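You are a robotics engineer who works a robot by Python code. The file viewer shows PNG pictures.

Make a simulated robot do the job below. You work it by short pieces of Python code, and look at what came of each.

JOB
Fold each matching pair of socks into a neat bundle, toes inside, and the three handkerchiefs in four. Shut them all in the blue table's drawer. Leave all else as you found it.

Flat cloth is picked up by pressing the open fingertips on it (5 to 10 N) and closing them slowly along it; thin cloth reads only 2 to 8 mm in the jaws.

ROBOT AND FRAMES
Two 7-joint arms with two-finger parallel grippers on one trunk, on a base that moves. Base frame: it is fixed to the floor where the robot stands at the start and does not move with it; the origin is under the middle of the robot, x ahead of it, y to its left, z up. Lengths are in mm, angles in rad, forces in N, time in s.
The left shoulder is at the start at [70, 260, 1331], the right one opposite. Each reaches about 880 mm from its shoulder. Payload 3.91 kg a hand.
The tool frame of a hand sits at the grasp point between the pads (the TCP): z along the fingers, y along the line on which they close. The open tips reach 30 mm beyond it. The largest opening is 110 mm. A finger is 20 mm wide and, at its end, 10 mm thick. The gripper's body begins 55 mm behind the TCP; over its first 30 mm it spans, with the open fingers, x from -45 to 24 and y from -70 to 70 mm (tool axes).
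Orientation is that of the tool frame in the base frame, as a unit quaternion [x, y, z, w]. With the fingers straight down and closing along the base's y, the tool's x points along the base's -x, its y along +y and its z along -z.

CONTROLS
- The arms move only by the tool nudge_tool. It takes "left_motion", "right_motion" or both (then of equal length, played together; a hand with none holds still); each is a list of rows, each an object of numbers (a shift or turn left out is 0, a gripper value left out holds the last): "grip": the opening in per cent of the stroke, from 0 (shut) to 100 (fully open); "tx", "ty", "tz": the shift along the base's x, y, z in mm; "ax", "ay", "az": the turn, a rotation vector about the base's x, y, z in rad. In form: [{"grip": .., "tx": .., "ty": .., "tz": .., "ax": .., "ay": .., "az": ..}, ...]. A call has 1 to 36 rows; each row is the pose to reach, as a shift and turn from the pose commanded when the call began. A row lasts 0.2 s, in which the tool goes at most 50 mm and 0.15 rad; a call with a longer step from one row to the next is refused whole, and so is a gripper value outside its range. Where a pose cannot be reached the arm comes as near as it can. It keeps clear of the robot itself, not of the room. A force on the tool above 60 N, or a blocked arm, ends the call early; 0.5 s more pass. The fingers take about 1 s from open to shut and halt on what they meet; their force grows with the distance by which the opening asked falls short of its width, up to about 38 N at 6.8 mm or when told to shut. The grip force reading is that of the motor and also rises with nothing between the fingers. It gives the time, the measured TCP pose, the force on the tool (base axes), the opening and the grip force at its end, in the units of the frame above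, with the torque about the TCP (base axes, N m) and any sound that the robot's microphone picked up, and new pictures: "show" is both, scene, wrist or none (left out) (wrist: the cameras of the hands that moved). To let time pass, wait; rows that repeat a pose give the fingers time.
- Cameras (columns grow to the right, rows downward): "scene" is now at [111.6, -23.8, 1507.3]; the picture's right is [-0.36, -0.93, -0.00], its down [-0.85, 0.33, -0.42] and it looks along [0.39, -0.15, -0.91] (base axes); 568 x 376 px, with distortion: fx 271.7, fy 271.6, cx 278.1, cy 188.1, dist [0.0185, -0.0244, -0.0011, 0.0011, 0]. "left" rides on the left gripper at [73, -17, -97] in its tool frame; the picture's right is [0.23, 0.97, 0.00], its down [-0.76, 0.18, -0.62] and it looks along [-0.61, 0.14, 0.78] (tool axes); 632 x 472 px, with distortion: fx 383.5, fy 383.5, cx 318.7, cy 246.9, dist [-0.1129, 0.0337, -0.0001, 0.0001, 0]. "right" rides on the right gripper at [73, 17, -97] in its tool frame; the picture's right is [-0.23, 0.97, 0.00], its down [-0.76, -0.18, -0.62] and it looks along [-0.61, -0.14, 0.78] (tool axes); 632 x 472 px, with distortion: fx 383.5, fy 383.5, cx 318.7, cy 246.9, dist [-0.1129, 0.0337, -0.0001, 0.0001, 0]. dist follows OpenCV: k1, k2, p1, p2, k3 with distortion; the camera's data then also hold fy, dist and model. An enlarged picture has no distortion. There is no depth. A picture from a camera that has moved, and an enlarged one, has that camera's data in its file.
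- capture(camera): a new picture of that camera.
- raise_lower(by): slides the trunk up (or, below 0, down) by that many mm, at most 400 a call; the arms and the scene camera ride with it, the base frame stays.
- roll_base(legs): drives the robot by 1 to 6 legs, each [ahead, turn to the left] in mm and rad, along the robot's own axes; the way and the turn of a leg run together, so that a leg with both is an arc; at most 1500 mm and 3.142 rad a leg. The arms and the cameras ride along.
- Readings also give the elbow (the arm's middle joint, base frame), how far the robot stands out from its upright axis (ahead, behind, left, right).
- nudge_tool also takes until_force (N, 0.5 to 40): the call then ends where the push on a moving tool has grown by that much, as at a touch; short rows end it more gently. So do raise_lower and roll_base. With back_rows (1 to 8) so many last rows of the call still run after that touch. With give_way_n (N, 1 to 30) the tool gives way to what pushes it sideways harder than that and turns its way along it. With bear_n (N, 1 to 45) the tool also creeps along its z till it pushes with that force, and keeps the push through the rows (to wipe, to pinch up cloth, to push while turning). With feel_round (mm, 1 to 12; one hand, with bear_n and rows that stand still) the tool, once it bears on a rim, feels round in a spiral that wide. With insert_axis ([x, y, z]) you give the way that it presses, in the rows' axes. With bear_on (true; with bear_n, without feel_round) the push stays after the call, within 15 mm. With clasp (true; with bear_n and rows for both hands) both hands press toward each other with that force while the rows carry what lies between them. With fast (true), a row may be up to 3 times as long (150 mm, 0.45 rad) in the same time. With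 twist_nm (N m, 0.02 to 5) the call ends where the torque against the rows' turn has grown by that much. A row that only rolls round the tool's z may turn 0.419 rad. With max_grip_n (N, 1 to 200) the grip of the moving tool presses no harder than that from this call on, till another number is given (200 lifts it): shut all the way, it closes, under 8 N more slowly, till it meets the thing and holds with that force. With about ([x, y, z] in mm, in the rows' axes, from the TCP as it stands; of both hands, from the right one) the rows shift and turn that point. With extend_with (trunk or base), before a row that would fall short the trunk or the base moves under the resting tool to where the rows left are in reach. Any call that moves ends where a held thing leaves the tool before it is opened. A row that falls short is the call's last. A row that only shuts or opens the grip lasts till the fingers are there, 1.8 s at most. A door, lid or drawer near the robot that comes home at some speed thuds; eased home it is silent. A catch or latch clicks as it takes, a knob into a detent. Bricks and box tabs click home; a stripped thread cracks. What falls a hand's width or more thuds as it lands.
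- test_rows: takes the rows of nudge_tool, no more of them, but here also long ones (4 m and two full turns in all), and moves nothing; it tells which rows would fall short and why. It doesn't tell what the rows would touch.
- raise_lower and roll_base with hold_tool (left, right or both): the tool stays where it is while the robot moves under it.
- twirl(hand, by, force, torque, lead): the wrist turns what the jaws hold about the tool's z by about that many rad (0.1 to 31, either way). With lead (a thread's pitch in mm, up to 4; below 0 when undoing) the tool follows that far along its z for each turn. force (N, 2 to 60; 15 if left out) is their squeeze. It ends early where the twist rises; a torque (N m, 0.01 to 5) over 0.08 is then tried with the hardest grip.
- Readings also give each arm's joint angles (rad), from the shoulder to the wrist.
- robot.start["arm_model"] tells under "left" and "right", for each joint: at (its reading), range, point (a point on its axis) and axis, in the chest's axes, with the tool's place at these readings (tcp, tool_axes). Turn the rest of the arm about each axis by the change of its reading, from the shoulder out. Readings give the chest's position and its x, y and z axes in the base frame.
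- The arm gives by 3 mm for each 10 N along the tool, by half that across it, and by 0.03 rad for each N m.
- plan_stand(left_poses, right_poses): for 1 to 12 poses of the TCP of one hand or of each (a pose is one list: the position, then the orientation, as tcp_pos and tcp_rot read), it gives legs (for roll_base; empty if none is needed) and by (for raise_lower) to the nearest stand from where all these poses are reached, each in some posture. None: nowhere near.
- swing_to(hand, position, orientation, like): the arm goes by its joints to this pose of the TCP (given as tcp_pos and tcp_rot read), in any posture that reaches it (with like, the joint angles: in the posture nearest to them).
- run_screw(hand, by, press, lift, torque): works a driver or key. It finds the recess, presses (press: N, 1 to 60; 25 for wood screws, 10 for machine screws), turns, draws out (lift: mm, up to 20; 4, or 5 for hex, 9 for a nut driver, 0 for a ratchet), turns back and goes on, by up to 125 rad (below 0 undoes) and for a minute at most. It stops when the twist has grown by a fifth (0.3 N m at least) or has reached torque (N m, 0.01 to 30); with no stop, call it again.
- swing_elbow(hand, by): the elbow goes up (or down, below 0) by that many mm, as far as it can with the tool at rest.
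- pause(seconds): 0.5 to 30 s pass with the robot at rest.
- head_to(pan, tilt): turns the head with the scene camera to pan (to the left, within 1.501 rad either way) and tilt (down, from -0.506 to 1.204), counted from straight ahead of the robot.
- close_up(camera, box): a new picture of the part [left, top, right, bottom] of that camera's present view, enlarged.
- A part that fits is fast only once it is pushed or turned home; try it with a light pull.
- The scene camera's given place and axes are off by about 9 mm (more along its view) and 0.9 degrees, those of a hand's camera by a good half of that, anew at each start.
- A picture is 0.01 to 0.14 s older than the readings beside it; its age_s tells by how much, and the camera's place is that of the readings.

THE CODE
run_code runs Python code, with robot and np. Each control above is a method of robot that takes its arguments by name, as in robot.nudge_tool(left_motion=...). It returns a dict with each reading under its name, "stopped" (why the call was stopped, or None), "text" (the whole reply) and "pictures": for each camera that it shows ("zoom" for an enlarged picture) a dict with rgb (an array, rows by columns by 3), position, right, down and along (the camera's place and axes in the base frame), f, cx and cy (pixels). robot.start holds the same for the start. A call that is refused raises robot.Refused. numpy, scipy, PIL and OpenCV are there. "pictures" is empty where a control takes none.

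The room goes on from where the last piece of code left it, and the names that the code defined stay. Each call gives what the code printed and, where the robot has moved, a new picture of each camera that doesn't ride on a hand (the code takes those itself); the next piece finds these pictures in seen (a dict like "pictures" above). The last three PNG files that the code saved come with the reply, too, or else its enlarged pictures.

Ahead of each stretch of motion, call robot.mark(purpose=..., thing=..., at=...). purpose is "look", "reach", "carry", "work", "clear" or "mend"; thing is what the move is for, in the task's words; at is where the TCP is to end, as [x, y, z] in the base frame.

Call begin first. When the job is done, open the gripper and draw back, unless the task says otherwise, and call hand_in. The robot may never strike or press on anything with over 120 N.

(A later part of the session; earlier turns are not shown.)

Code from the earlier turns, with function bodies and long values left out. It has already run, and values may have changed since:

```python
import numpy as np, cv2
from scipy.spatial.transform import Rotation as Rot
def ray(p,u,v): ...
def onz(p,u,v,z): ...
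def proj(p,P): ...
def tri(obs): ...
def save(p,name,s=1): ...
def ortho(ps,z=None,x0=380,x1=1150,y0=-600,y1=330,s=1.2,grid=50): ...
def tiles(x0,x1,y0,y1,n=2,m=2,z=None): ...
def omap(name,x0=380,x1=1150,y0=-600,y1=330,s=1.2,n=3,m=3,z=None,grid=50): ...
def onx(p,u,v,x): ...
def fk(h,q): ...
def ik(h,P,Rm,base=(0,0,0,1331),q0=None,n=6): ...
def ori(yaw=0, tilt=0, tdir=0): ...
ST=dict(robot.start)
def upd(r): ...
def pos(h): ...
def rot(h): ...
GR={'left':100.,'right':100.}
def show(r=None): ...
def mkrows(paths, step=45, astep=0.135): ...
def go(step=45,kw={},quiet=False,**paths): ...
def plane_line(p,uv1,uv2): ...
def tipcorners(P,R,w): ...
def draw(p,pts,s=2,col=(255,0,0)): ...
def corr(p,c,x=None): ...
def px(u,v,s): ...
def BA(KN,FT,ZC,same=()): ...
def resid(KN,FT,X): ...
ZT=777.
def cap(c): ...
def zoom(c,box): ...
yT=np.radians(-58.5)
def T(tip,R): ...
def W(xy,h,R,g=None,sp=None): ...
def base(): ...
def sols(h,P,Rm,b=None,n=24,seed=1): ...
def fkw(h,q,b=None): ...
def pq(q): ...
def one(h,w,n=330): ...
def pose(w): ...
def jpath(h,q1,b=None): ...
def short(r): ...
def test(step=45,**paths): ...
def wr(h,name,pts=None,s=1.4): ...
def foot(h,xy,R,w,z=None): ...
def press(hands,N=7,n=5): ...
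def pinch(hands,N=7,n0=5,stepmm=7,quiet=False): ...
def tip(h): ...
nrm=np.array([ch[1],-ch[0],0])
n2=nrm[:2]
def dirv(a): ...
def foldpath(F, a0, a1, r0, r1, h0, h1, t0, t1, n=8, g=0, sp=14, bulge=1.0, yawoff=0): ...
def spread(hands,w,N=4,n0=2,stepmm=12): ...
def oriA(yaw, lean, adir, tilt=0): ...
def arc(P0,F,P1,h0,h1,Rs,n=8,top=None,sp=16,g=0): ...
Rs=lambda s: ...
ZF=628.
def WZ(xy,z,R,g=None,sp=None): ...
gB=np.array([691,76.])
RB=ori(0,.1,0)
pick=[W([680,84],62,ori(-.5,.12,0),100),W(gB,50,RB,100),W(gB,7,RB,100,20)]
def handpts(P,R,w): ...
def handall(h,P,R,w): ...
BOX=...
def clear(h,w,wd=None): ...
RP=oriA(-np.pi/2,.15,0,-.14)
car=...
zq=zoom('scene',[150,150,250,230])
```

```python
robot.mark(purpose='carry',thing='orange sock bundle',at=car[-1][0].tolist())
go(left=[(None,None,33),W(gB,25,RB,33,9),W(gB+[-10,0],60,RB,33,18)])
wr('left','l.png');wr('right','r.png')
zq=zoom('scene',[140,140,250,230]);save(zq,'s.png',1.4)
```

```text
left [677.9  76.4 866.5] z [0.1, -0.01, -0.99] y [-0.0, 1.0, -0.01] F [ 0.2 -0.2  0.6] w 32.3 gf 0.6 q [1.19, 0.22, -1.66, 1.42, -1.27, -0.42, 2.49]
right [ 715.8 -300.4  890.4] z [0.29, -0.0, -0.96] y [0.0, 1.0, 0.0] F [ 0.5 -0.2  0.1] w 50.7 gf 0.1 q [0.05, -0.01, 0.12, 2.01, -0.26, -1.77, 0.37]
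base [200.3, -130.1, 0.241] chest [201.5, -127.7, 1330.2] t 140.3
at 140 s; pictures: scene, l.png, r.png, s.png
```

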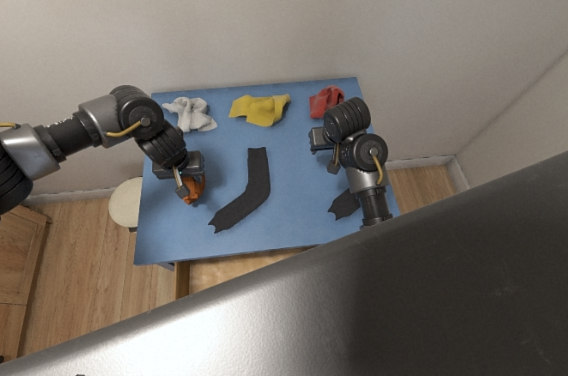

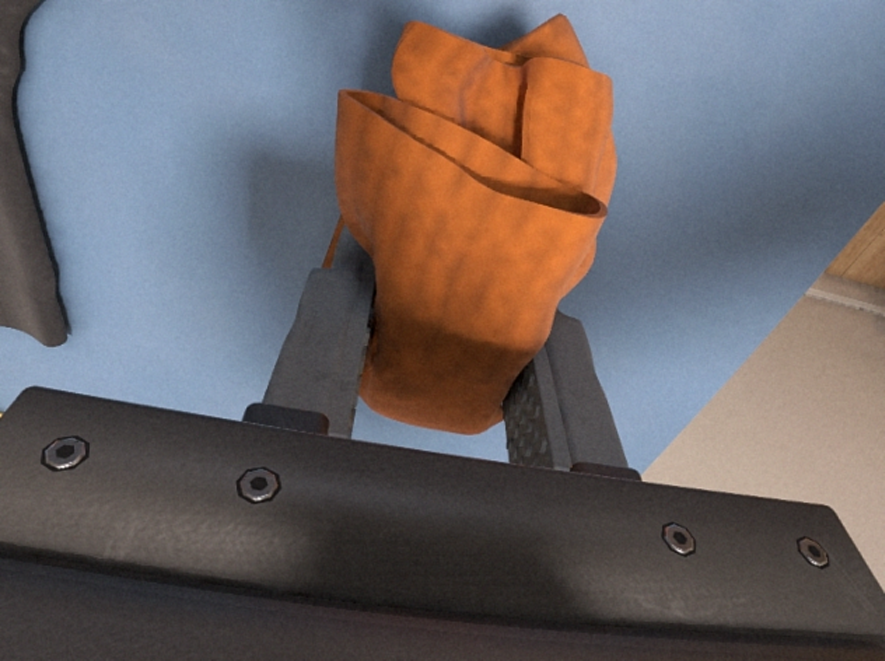

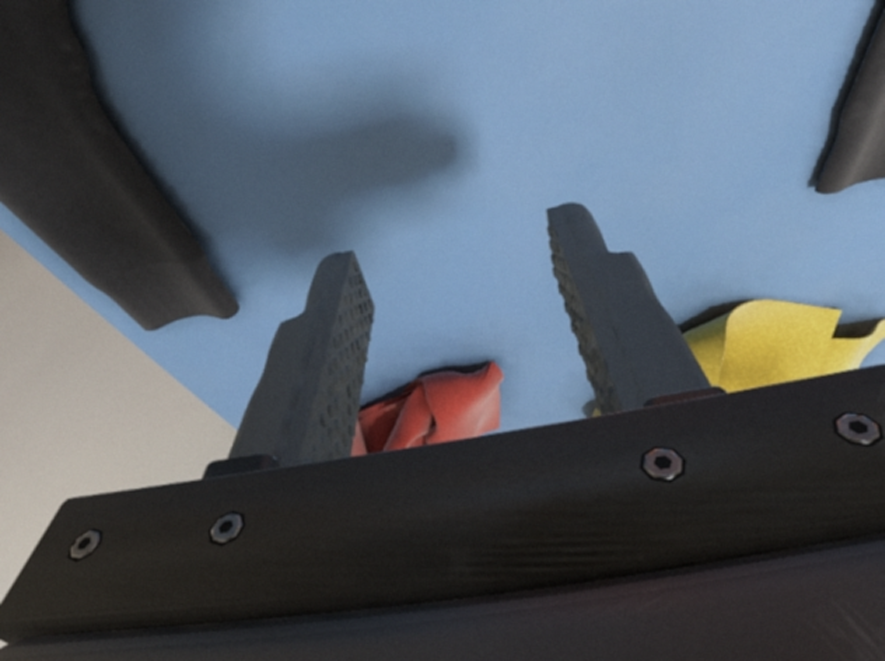

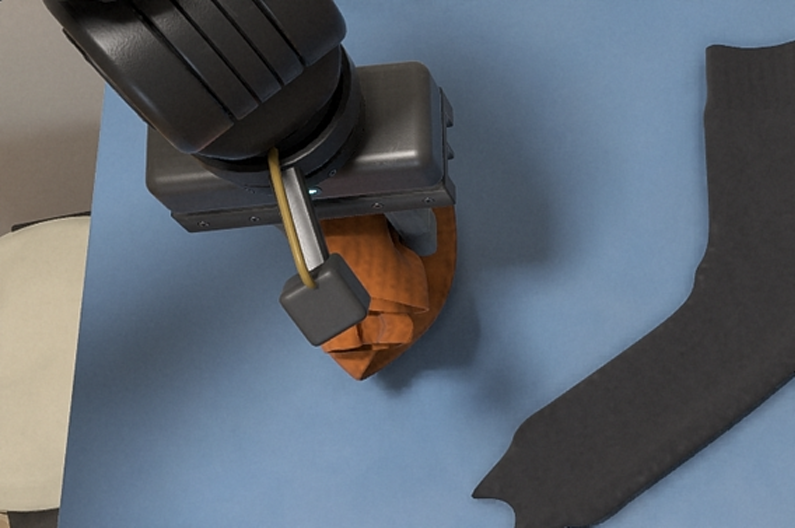

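```python
car=[W([640,72],78,ori(-.2,.1,0),33,25),W([540,60],78,ori(-.8,.1,0),33,28),W([405,55],60,oriA(-np.pi/2,.1,0,0),33,28),WZ([408,60],740,RP,33,28),WZ([412,62],ZF+55,RP,33,22)]
r=test(left=car)
if 'every row' in r['text']: go(left=car)
Lq=wr('left','l.png');print(clear('left',(pos('left'),rot('left'),33)))
```

```text
20 rows: every row is in reach
left [408.2  57.5 711.8] z [0.15, 0.14, -0.98] y [0.99, -0.0, 0.15] F [ 0.2 -0.1  0. ] w 32.1 gf 0.8 q [0.89, 0.1, -2.28, 1.73, -1.09, -0.96, 1.53]
right [ 715.8 -300.5  890.3] z [0.29, -0.0, -0.96] y [0.0, 1.0, 0.0] F [ 0.3 -0.3 -0.1] w 50.7 gf 0.1 q [0.05, -0.01, 0.12, 2.01, -0.26, -1.77, 0.37]
base [200.3, -130.1, 0.241] chest [201.6, -127.9, 1330.4] t 145.0
{'top': 9, 'front': 63, 'lside': 55, 'rside': 396, 'floor': 49}
at 145 s; pictures: scene, l.png
```

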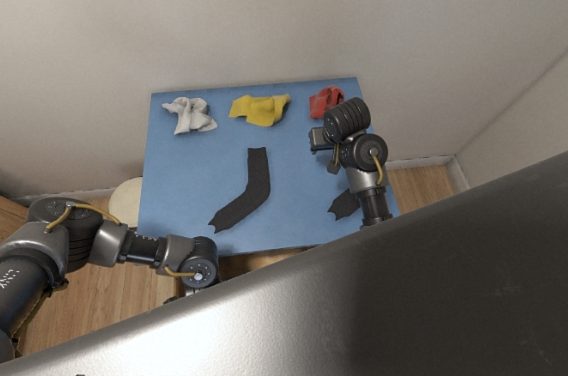

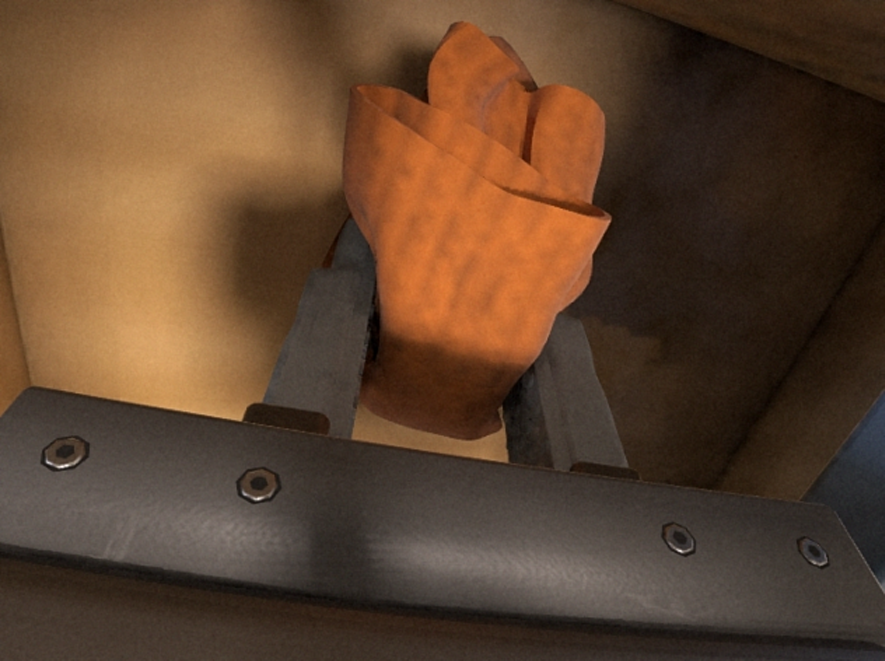

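```python
def ony(p,u,v,y):
    o,d=ray(p,u,v); return o+d*(y-o[1])/d[1]
print(Lq['position'])
for z in (615,625,635):
    print(z,'left line',onz(Lq,*px(615,2,1.4),z),onz(Lq,*px(880,100,1.4),z),'front line',onz(Lq,*px(2,235,1.4),z),onz(Lq,*px(29,385,1.4),z),'back',onz(Lq,*px(880,205,1.4),z),onz(Lq,*px(700,480,1.4),z))
im=Lq['rgb'].astype(float);save(np.clip(255*(im/255)**.5,0,255).astype(np.uint8),'l.png',1.4)
```

```text
[376.5 115.2 815.3]
615 left line [470.  142.5 615. ] [605.7 142.1 615. ] front line [267.7  24.4 615. ] [266.8 -43.2 615. ] back [640.2 100.9 615. ] [631.  -84.1 615. ]
625 left line [465.3 141.1 625. ] [594.2 140.7 625. ] front line [273.1  28.9 625. ] [272.3 -35.3 625. ] back [627.1 101.6 625. ] [618.2 -74.2 625. ]
635 left line [460.7 139.8 635. ] [582.8 139.4 635. ] front line [278.6  33.4 635. ] [277.7 -27.4 635. ] back [613.9 102.3 635. ] [605.5 -64.2 635. ]
at 145 s; pictures: l.png
```

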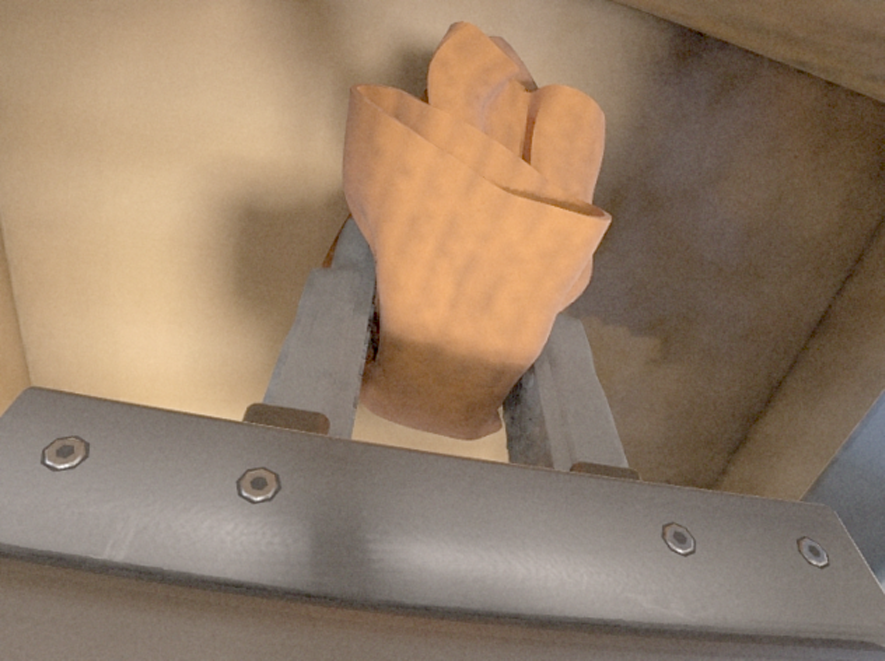

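```python
ZF=618.;BOX['floor'][1][2]=ZF
w=WZ([415,48],ZF+9,RP,33,10);print(clear('left',w,70))
go(left=[WZ([413,58],660,RP,33,12),w],kw=dict(until_force=3))
print(tip('left'))
Lq=wr('left','l.png')
```

```text
{'top': 12, 'front': 58, 'lside': 16, 'rside': 374, 'floor': 1}
left [409.8  43.1 656.7] z [0.15, 0.14, -0.98] y [0.99, -0.0, 0.15] F [0.2 0.2 0.2] w 32.1 gf 0.0 q [0.74, 0.14, -2.18, 1.5, -0.85, -0.98, 1.14]
right [ 715.7 -300.5  890.4] z [0.29, -0.0, -0.96] y [0.0, 1.0, 0.0] F [ 0.7 -0.4  0. ] w 50.7 gf 0.0 q [0.05, -0.01, 0.12, 2.01, -0.26, -1.77, 0.37]
base [200.3, -130.1, 0.241] chest [201.4, -127.9, 1330.5] t 147.7
[414.3  47.3 627.3]
at 149 s; pictures: scene, l.png
```

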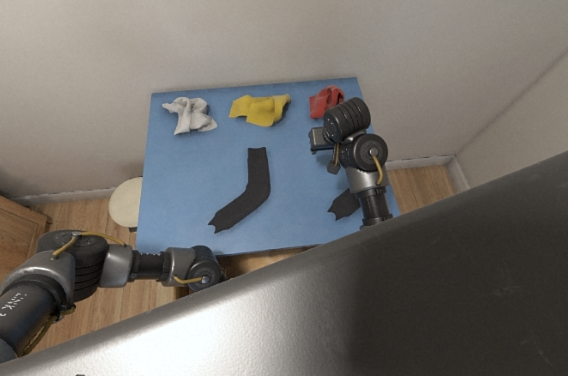

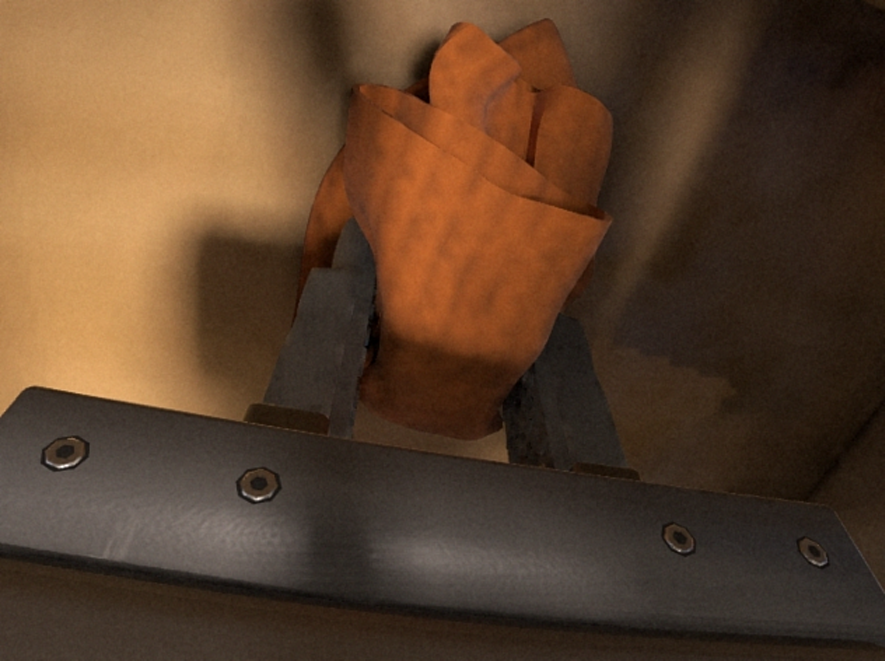

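```python
robot.mark(purpose='clear',thing='orange sock bundle',at=[405,45,790])
go(left=[WZ([415,48],ZF+12,RP,55),WZ([415,47],ZF+15,RP,74),WZ([412,43],690,RP,74,18),WZ([404,40],745,oriA(-np.pi/2,.08,0,-.05),70,28)])
Lq=wr('left','l.png')
```

```text
left [401.9  38.7 775. ] z [0.08, 0.05, -1.0] y [1.0, 0.0, 0.08] F [ 0.1 -0.4  0.2] w 69.9 gf 0.1 q [0.95, 0.13, -2.15, 1.96, -1.29, -0.88, 1.7]
right [ 715.8 -300.6  890.4] z [0.29, -0.0, -0.96] y [0.0, 1.0, 0.0] F [ 0.7  0.  -0.4] w 50.7 gf 0.0 q [0.05, -0.01, 0.12, 2.01, -0.26, -1.77, 0.37]
base [200.3, -130.1, 0.241] chest [201.6, -128.2, 1330.8] t 152.0
at 152 s; pictures: scene, l.png
```

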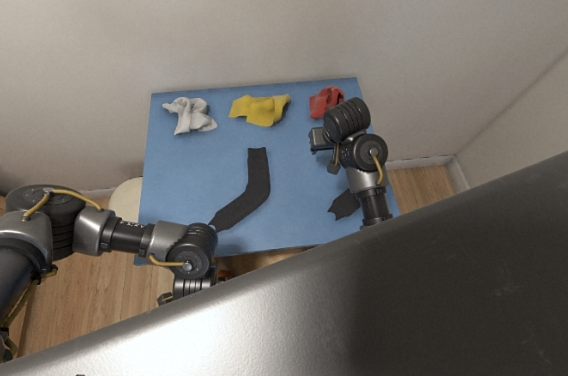

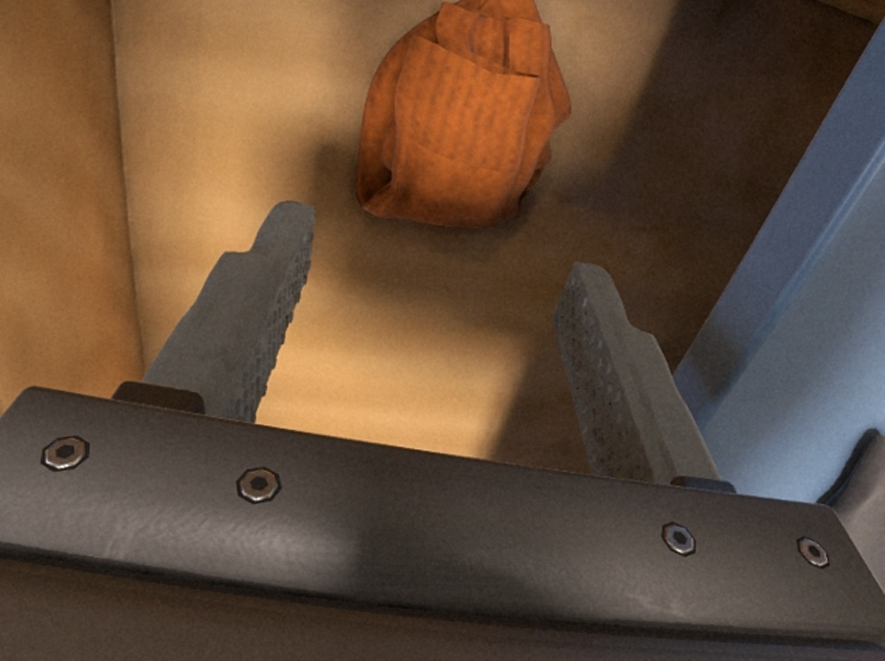

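```python
def asif(w,h_new,dz=0,dxy=(0,0)):
    # the pose that, from the present stand, equals w from the stand with heading h_new (trunk moved by dz, base shifted by dxy)
    b=base();d=b[2]-h_new;Rz=Rot.from_rotvec([0,0,d]).as_matrix();c=np.array([b[0],b[1],0])
    return (Rz@(w[0]-c-np.r_[dxy,dz])+c,Rz@w[1])+tuple(w[2:])
gT2=np.array([564,-325.]);gC2=np.array([786,-452.5]);DD=np.array([2.2,340.5])
yL=yT-np.pi/2
RLd=ori(yL,0,0)
for hn,dz in ((-.3,0),(-.3,-40),(-.25,-40),(-.35,-40)):
  for ry in (np.pi/2,-np.pi/2):
    RRd=ori(ry,0,0)
    l=[W([450,-100],70,ori(-1.9,0,0)),W(gT2,50,RLd),W(gT2,4,RLd),W(gT2,115,oriA(yL,.2,-.6))]
    r_=[W([720,-480],80,ori(ry/2-.15,.25,0)),W(gC2,50,RRd),W(gC2,4,RRd),W(gC2,115,oriA(ry,.2,0))]
    print(hn,dz,ry,end=' ');test(left=[WZ([404,40],840,ori(-np.pi/2,.1,0))]+[asif(w,hn,dz) for w in l[1:]],right=[asif(r_[0],hn,dz)]+[asif(w,hn,dz) for w in r_[1:]])
S=cap('scene');print(onz(S,455,158,0),onz(S,470,190,0))
```

```text
-0.3 0 1.5707963267948966 22 rows: every row is in reach
-0.3 0 -1.5707963267948966 15 rows: every row is in reach
-0.3 -40 1.5707963267948966 22 rows: right hand would fall short: row 3, 4, 5, 6, 7, 8, 9, 10, 11, 12, 13, 14, 15, 16, 17, 18, 19, 20, 21, 22 (row 3: the arm would meet the robot's body; short by 11.0 mm and 0.07 rad; another posture of the arm reaches the last pose; )
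-0.3 -40 -1.5707963267948966 15 rows: every row is in reach
-0.25 -40 1.5707963267948966 22 rows: right hand would fall short: row 3, 4, 5, 6, 7, 8, 9, 10, 11, 12, 13, 14, 15, 16, 17, 18, 19, 20, 21, 22 (row 3: the arm would meet the robot's body; short by 12.0 mm and 0.087 rad; another posture of the arm reaches the last pose; )
-0.25 -40 -1.5707963267948966 16 rows: every row is in reach
-0.35 -40 1.5707963267948966 23 rows: right hand would fall short: row 4, 5, 6, 7, 8, 9, 10, 11, 12, 13, 14, 15, 16, 17, 18, 19, 20, 21, 22, 23 (row 4: the arm would meet the robot's body; short by 21.0 mm and 0.122 rad; another posture of the arm reaches the last pose; )
-0.35 -40 -1.5707963267948966 16 rows: every row is in reach
[ 1103.7 -1377.3     0. ] [  872.7 -1378.5    -0. ]
at 152 s; pictures: scene
```

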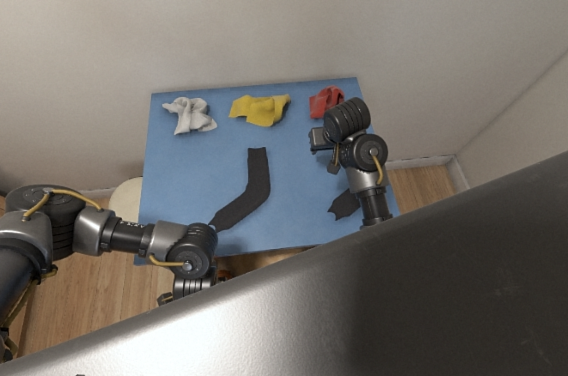

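```python
RRd=ori(-np.pi/2,0,0)
l=[W(gT2,50,RLd),W(gT2,4,RLd),W(gT2,125,oriA(yL,.2,-.6))]
r_=[W(gC2,50,RRd),W(gC2,4,RRd),W(gC2,125,oriA(-np.pi/2,.2,0))]
for h2 in (.05,.15,.24):
    l2=[W(gT2+DD+n2*55,110,oriA(yL,.15,-.6)),W(gT2+DD,6,RLd)];r2=[W(gC2+DD+n2*55,110,oriA(-np.pi/2,.15,0)),W(gC2+DD,6,RRd)]
    print(h2,end=' ');test(left=[WZ([404,40],840,ori(-np.pi/2,.1,0))]+[asif(w,-.3) for w in l]+[asif(w,h2) for w in l2],right=[asif(W([720,-480],80,ori(-.9,.25,0)),-.3)]+[asif(w,-.3) for w in r_]+[asif(w,h2) for w in r2])
```

```text
0.05 22 rows: right hand would fall short: row 21 (row 21: the arm would meet the robot's body; short by 20.0 mm and 0.017 rad; another posture of the arm reaches the last pose; )
0.15 22 rows: every row is in reach
0.24 23 rows: every row is in reach
at 152 s; pictures: scene
```

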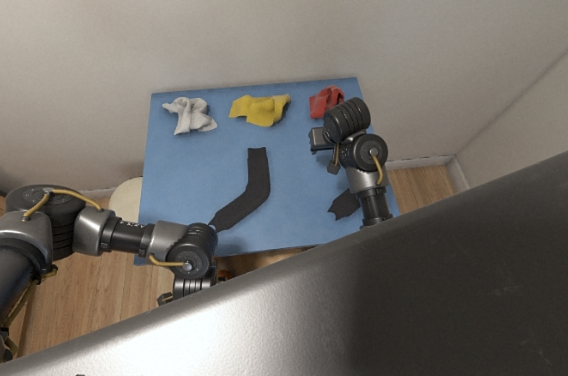

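```python
robot.mark(purpose='reach',thing='dark sock',at=[564,-325,812])
pl_=[WZ([410,35],835,ori(-np.pi/2,.1,0),45),asif(W(gT2+[-15,15],62,oriA(yL,.08,-.6),26),-.3)]
pr_=[asif(W([690,-510],85,ori(-.9,.27,0),40),-.3),asif(W(gC2+[-25,0],70,oriA(-np.pi/2,.1,0),26),-.3)]
r=test(left=pl_,right=pr_)
if 'every row' in r['text']:
    go(left=pl_,right=pr_,quiet=True)
    r=upd(robot.roll_base(legs=[[0,-.541]]));show(r)
    pl_=[W(gT2,24,RLd,26,25)];pr_=[W(gC2,24,RRd,26,25)]
    r=test(left=pl_,right=pr_)
    if 'every row' in r['text']: go(left=pl_,right=pr_)
    Lq=wr('left','l.png',foot('left',gT2,RLd,26,783));Rq=wr('right','r.png',foot('right',gC2,RRd,26,783))
```

```text
10 rows: every row is in reach
left [ 547.6 -306.3  868.9] z [0.06, -0.05, -1.0] y [0.52, -0.85, 0.07] F [-0.4  0.2  0.1] w 25.7 gf 0.1 q [1.34, -0.25, -2.05, 1.52, -1.13, -0.28, 1.05]
right [ 759.5 -450.2  877. ] z [0.1, -0.0, -1.0] y [1.0, 0.01, 0.1] F [ 0.3 -0.5 -0.1] w 25.7 gf 0.1 q [0.6, -0.12, -0.21, 1.15, 0.24, -1.67, 1.28]
base [202.4, -129.1, -0.298] chest [202.0, -127.4, 1330.1] t 156.6
3 rows: every row is in reach
left [ 563.1 -325.3  830.7] z [0.0, 0.0, -1.0] y [0.52, -0.85, 0.0] F [0.  0.  0.5] w 25.7 gf 0.1 q [1.24, -0.29, -2.04, 1.23, -1.12, -0.18, 0.83]
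right [ 785.6 -452.4  831.2] z [0.0, -0.0, -1.0] y [1.0, -0.0, 0.0] F [ 0.4 -0.9 -0.4] w 25.7 gf 0.0 q [0.79, -0.17, -0.13, 0.65, 0.2, -1.45, 1.3]
base [202.4, -129.1, -0.296] chest [201.6, -128.1, 1330.6] t 157.7
at 158 s; pictures: scene, l.png, r.png
```

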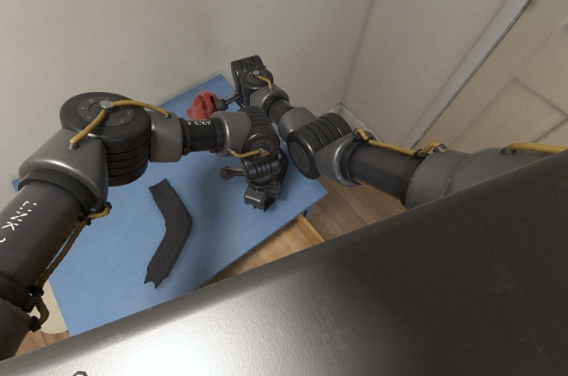

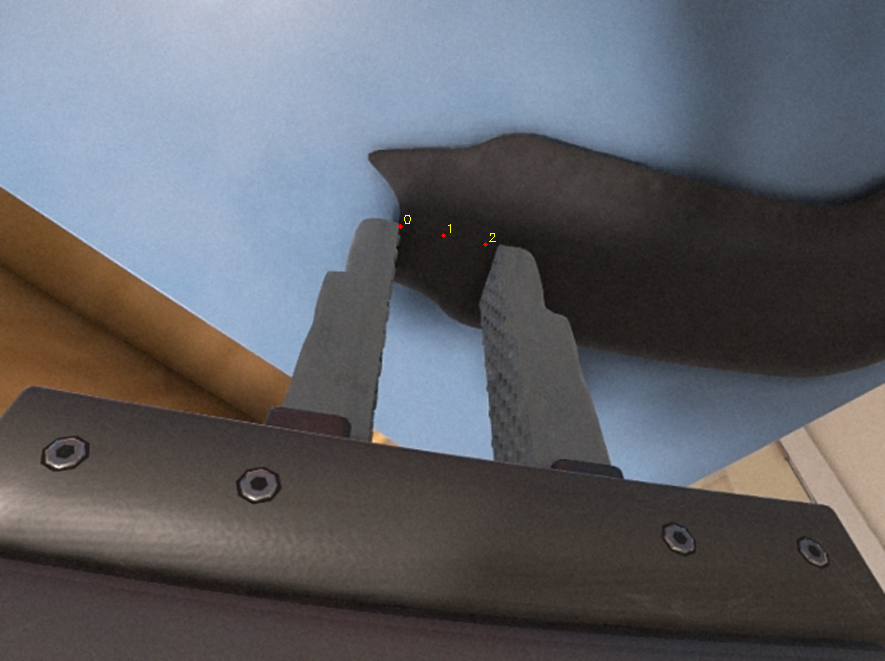

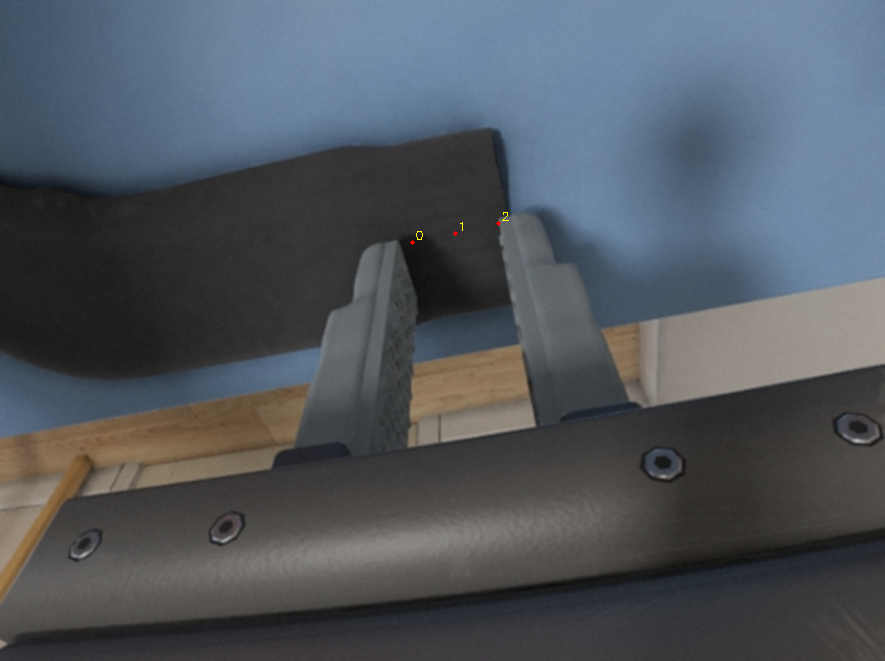

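```python
def pinch(hands,N=7,n0=3,stepmm=8,shift={},quiet=False):
    n=max(1,int(max(np.ceil((GR[h]*1.1-12)/stepmm) for h in hands)));rows={}
    for h in hands:
        g0=GR[h];gs=list(np.linspace(g0,12/1.1,n+1)[1:])+[0,0];sh=np.array(shift.get(h,(0,0)),float)
        rows[h+'_motion']=[{'grip':g0}]*n0+[{'grip':float(a),'tx':float(sh[0]*(1-a/g0)),'ty':float(sh[1]*(1-a/g0))} for a in gs]
        GR[h]=0
    r=upd(robot.nudge_tool(**rows,bear_n=N))
    if not quiet or r['stopped']: show(r)
    for h in hands: print(h,'tip',tip(h),'w',ST[h+'_grip_width'])
    return r
df=dirv(yT)
go(left=[W(gT2+df*4,9,RLd,None,12)],right=[W(gC2+[-2,0],9,RRd,None,12)],quiet=True)
pinch(['left','right'],shift={'left':df*9,'right':(-9,0)})
gL=tip('left')[:2].copy();gR=tip('right')[:2].copy()
wr('left','l.png');wr('right','r.png')
```

```text
left [ 571.2 -335.8  812.2] z [-0.0, -0.0, -1.0] y [0.52, -0.85, 0.0] F [-1.1  1.3  5.4] w 2.7 gf 4.4 q [1.18, -0.31, -2.01, 1.07, -1.12, -0.19, 0.7]
right [ 775.9 -452.   812.9] z [0.01, -0.0, -1.0] y [1.0, 0.01, 0.01] F [ 0.9 -0.5  6.6] w 3.2 gf 37.9 q [0.76, -0.17, -0.13, 0.65, 0.19, -1.41, 1.29]
base [202.4, -129.1, -0.296] chest [200.2, -127.1, 1330.4] t 160.7
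left tip [ 571.2 -335.9  782.2] w 2.7
right tip [ 776.1 -452.   782.9] w 3.2
at 161 s; pictures: scene, l.png, r.png
```

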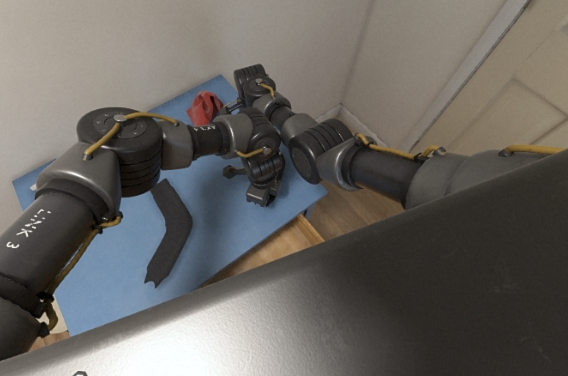

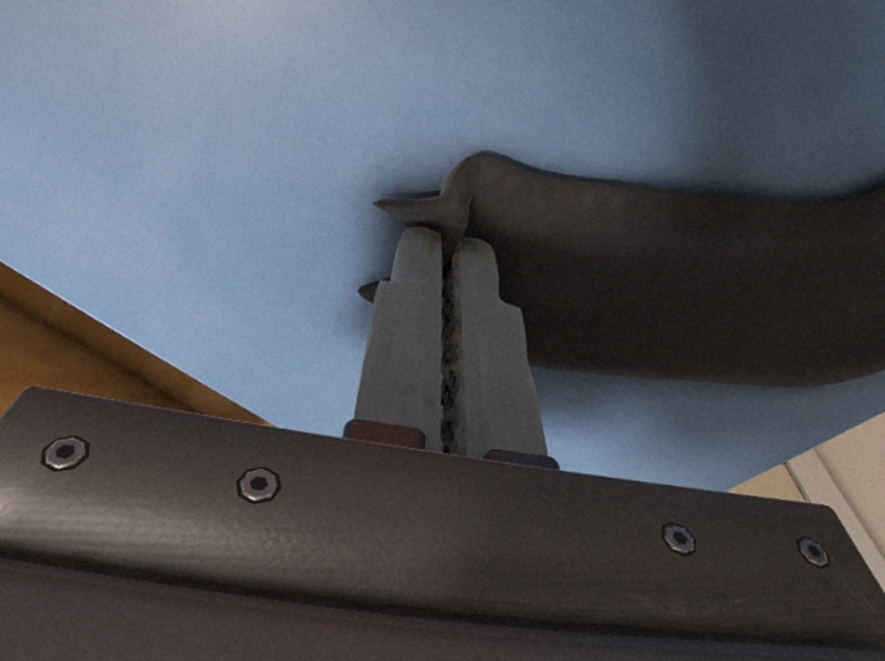

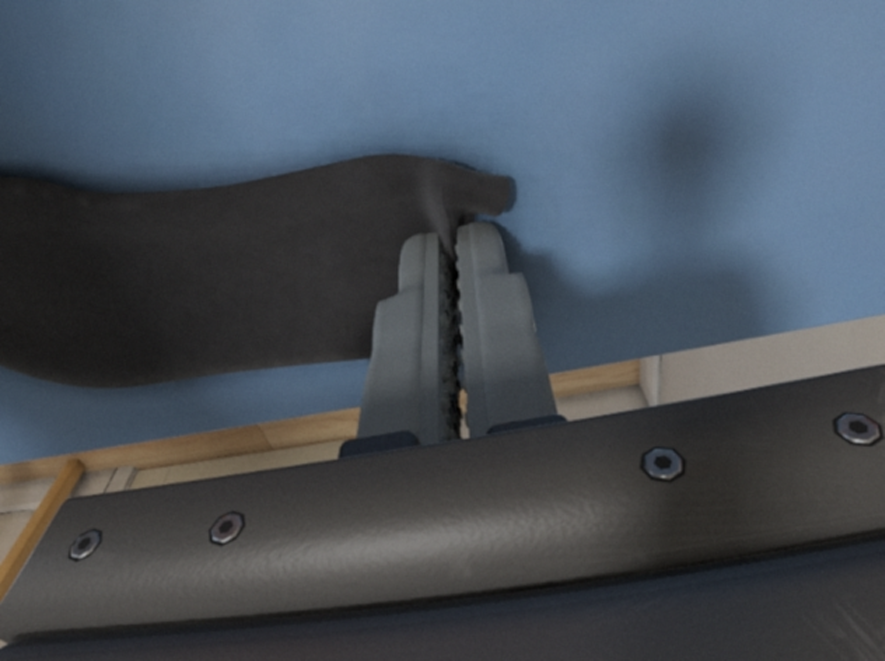

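```python
robot.mark(purpose='carry',thing='dark sock',at=[gL[0]+DD[0],gL[1]+DD[1],816])
off=np.array([-25,30.])
pl_=[W(gL,25,RLd,0,10),W(gL+off,115,oriA(yL,.15,-.6),0,22)];pr_=[W(gR,25,RRd,0,10),W(gR+off,115,oriA(-np.pi/2,.2,0),0,22)]
r=test(left=pl_,right=pr_)
if 'every row' in r['text']:
    go(left=pl_,right=pr_)
    if ST['left_grip_width']>1.5 and ST['right_grip_width']>1.5:
        r=upd(robot.roll_base(legs=[[0,.45]]));show(r)
Lq=wr('left','l.png');Rq=wr('right','r.png')
zq=zoom('scene',[160,100,340,260]);save(zq,'s.png',1.6)
```

```text
7 rows: every row is in reach
left [ 543.1 -304.2  919.4] z [0.13, -0.08, -0.99] y [0.51, -0.85, 0.14] F [-0.4 -0.3 -0.2] w 2.7 gf 4.5 q [1.42, -0.23, -1.96, 1.7, -1.25, -0.34, 1.2]
right [ 744.  -422.9  917.1] z [0.19, 0.0, -0.98] y [0.98, 0.0, 0.19] F [ 0.4 -0.8  0.1] w 3.2 gf 37.6 q [0.53, -0.11, -0.31, 1.41, 0.32, -1.76, 1.3]
base [202.4, -129.1, -0.296] chest [201.4, -128.3, 1330.1] t 162.7
left [ 584.9 -136.7  918.8] z [0.15, -0.02, -0.99] y [0.83, -0.54, 0.14] F [-0.3 -0.3  0.3] w 2.7 gf 4.4 q [1.41, -0.23, -1.96, 1.7, -1.25, -0.34, 1.2]
right [ 817.9 -156.1  917.1] z [0.17, 0.09, -0.98] y [0.89, 0.43, 0.19] F [ 0.6 -0.6  0. ] w 3.2 gf 38.0 q [0.52, -0.11, -0.3, 1.41, 0.32, -1.76, 1.3]
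base [199.8, -132.8, 0.157] chest [201.7, -128.9, 1330.2] t 165.1
at 165 s; pictures: scene, l.png, r.png, s.png
```

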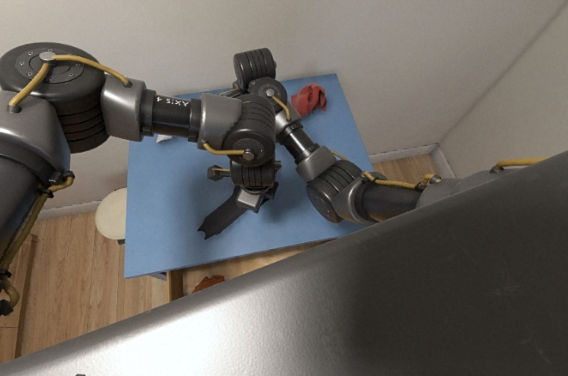

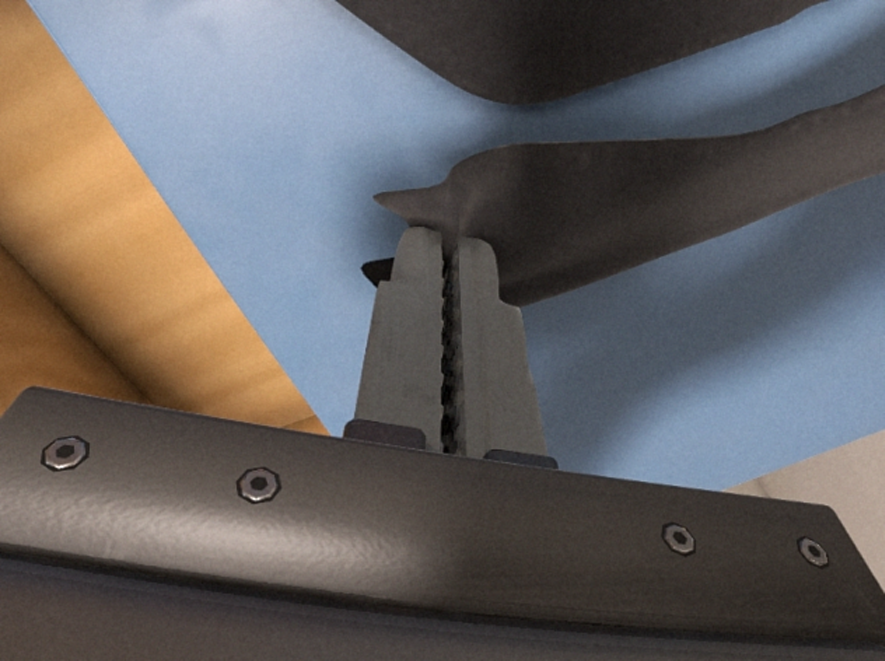

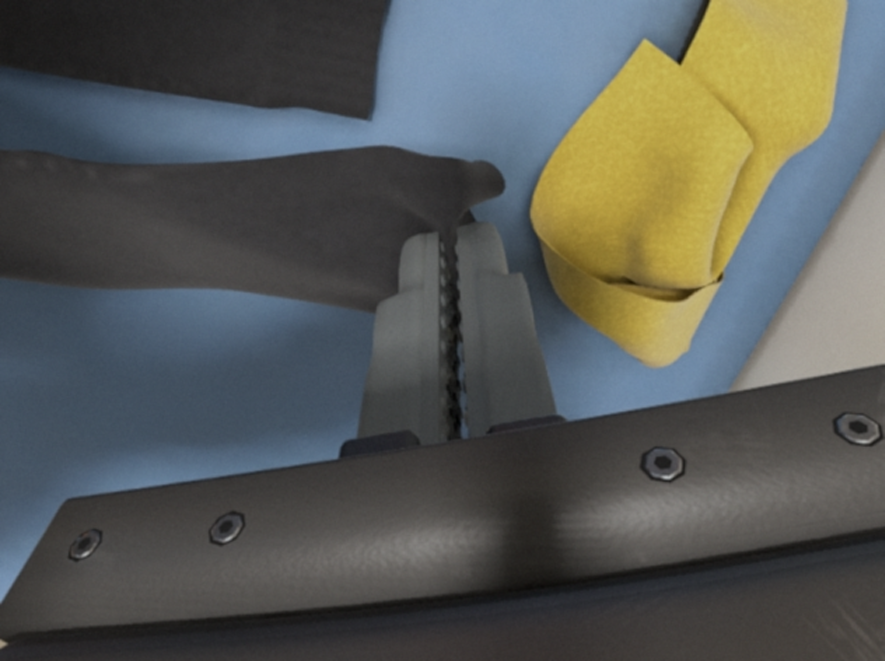

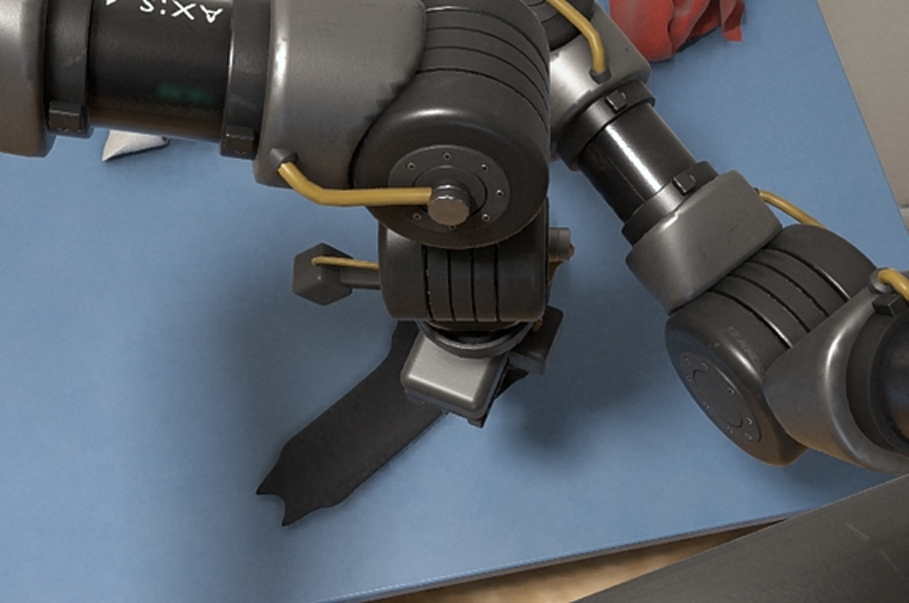

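```python
RLm=oriA(yL,.15,-.6);RRm=oriA(-np.pi/2,.2,0)
pl_=[W(gL+DD+n2*60,112,RLm,0,25),W(gL+DD+n2*60,100,RLm,0,12)];pr_=[W(gR+DD+n2*60,112,RRm,0,25),W(gR+DD+n2*60,100,RRm,0,12)]
fl=[W(gL+DD+n2*58,86,RLm,0,12),W(gL+DD+n2*30,68,oriA(yL,.1,-.6),0,12),W(gL+DD+n2*8,40,oriA(yL,.05,-.6),0,12),W(gL+DD,13,RLd,0,10)]
fr=[W(gR+DD+n2*58,86,RRm,0,12),W(gR+DD+n2*30,68,oriA(-np.pi/2,.15,0),0,12),W(gR+DD+n2*8,40,oriA(-np.pi/2,.08,0),0,12),W(gR+DD,13,RRd,0,10)]
r=test(left=pl_+fl,right=pr_+fr)
if 'every row' in r['text']: go(left=pl_,right=pr_)
Lq=wr('left','l.png');Rq=wr('right','r.png')
zq=zoom('scene',[160,100,340,260]);save(zq,'s.png',1.6)
```

```text
18 rows: every row is in reach
left [540.8 -44.9 906.1] z [0.12, -0.08, -0.99] y [0.51, -0.85, 0.13] F [-0.2 -0.4  0.4] w 2.7 gf 4.8 q [1.41, 0.02, -2.04, 2.03, -1.16, -0.5, 0.79]
right [ 743.3 -163.6  906. ] z [0.2, 0.0, -0.98] y [0.98, 0.0, 0.2] F [ 0.6 -0.6  0.1] w 3.2 gf 37.8 q [0.42, 0.05, -0.64, 1.67, 0.53, -1.87, 1.83]
base [199.8, -132.8, 0.157] chest [201.9, -128.1, 1330.2] t 167.1
at 168 s; pictures: scene, l.png, r.png, s.png
```

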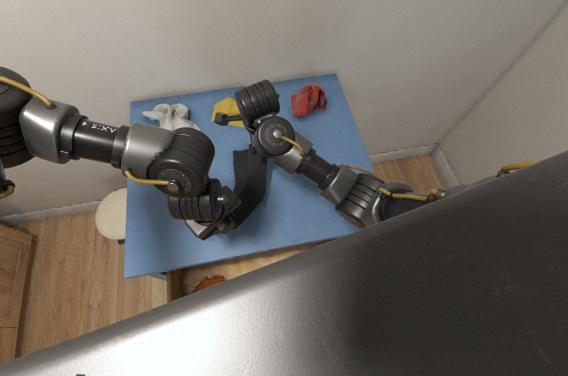

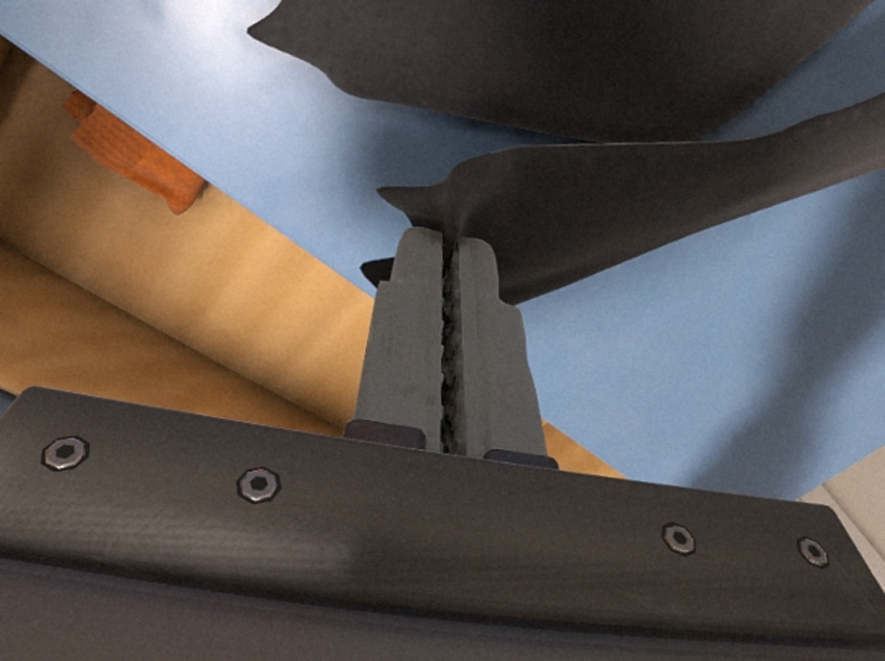

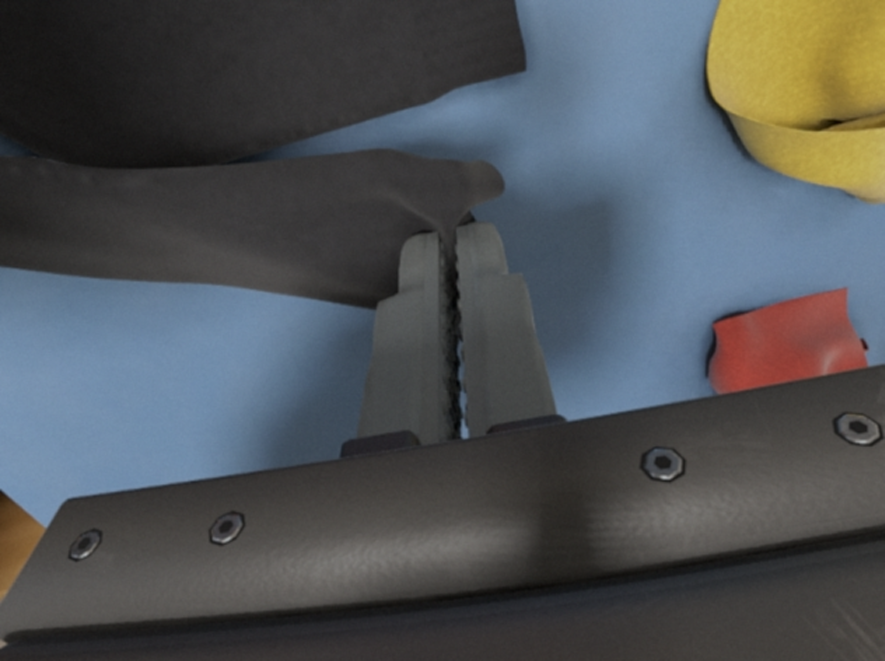

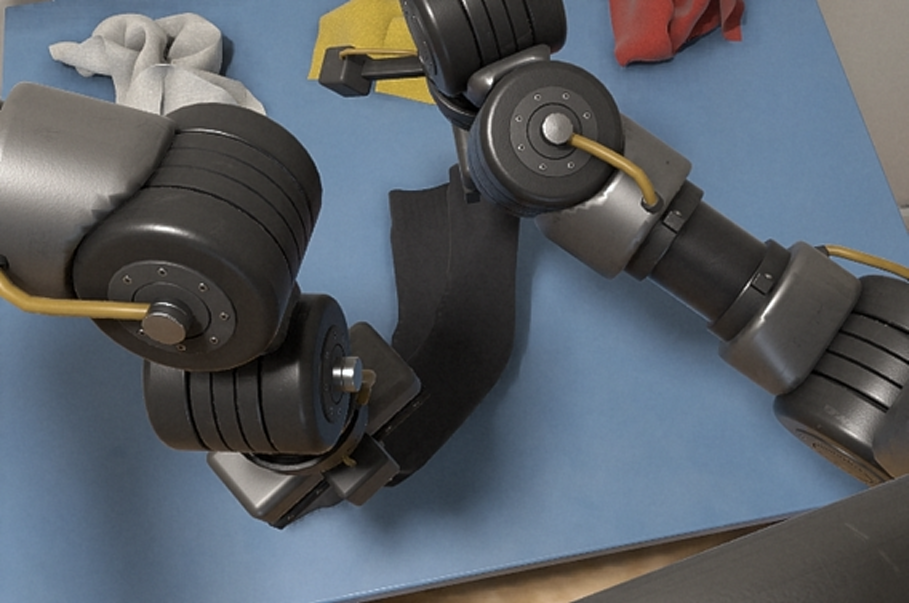

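```python
A_=tip('left');B_=tip('right');ch=(B_-A_)/np.linalg.norm(B_-A_)
for z in (790,800,810,820,830):
    P=onz(zq,*px(503,372,1.6),z);print(z,P,'s',round((P-A_)@ch),'out',round((P-A_)@nrm),'r',round(np.linalg.norm(P-A_-((P-A_)@ch)*ch)))
k=[50,27,8]
fl=[W(gL+DD+n2*k[0],80,RLm,0,12),W(gL+DD+n2*k[1],62,oriA(yL,.1,-.6),0,12),W(gL+DD+n2*k[2],38,oriA(yL,.05,-.6),0,12),W(gL+DD,13,RLd,0,10)]
fr=[W(gR+DD+n2*k[0],80,RRm,0,12),W(gR+DD+n2*k[1],62,oriA(-np.pi/2,.15,0),0,12),W(gR+DD+n2*k[2],38,oriA(-np.pi/2,.08,0),0,12),W(gR+DD,13,RRd,0,10)]
go(left=fl,right=fr)
Lq=wr('left','l.png');Rq=wr('right','r.png')
zq=zoom('scene',[160,120,320,260]);save((255*(zq['rgb']/255.)**.6).astype(np.uint8),'s.png',1.6)
```

```text
790 [ 622.6 -148.9  790. ] s 118 out 52 r 100
800 [ 618.3 -148.6  800. ] s 114 out 54 r 92
810 [ 614.  -148.3  810. ] s 110 out 55 r 85
820 [ 609.7 -148.   820. ] s 106 out 57 r 79
830 [ 605.4 -147.7  830. ] s 103 out 59 r 74
left [573.    4.3 820.5] z [0.0, -0.0, -1.0] y [0.52, -0.85, 0.0] F [ 0.1 -0.3  0.1] w 2.7 gf 4.2 q [1.28, 0.1, -2.12, 1.7, -1.02, -0.36, 0.4]
right [ 778.5 -111.3  820.7] z [0.0, -0.0, -1.0] y [1.0, 0.0, 0.0] F [ 0.7 -0.3  0.4] w 3.1 gf 38.1 q [0.54, -0.21, -0.38, 1.04, 0.45, -1.61, 1.71]
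base [199.8, -132.8, 0.157] chest [201.6, -127.9, 1330.3] t 170.4
at 170 s; pictures: scene, l.png, r.png, s.png
```

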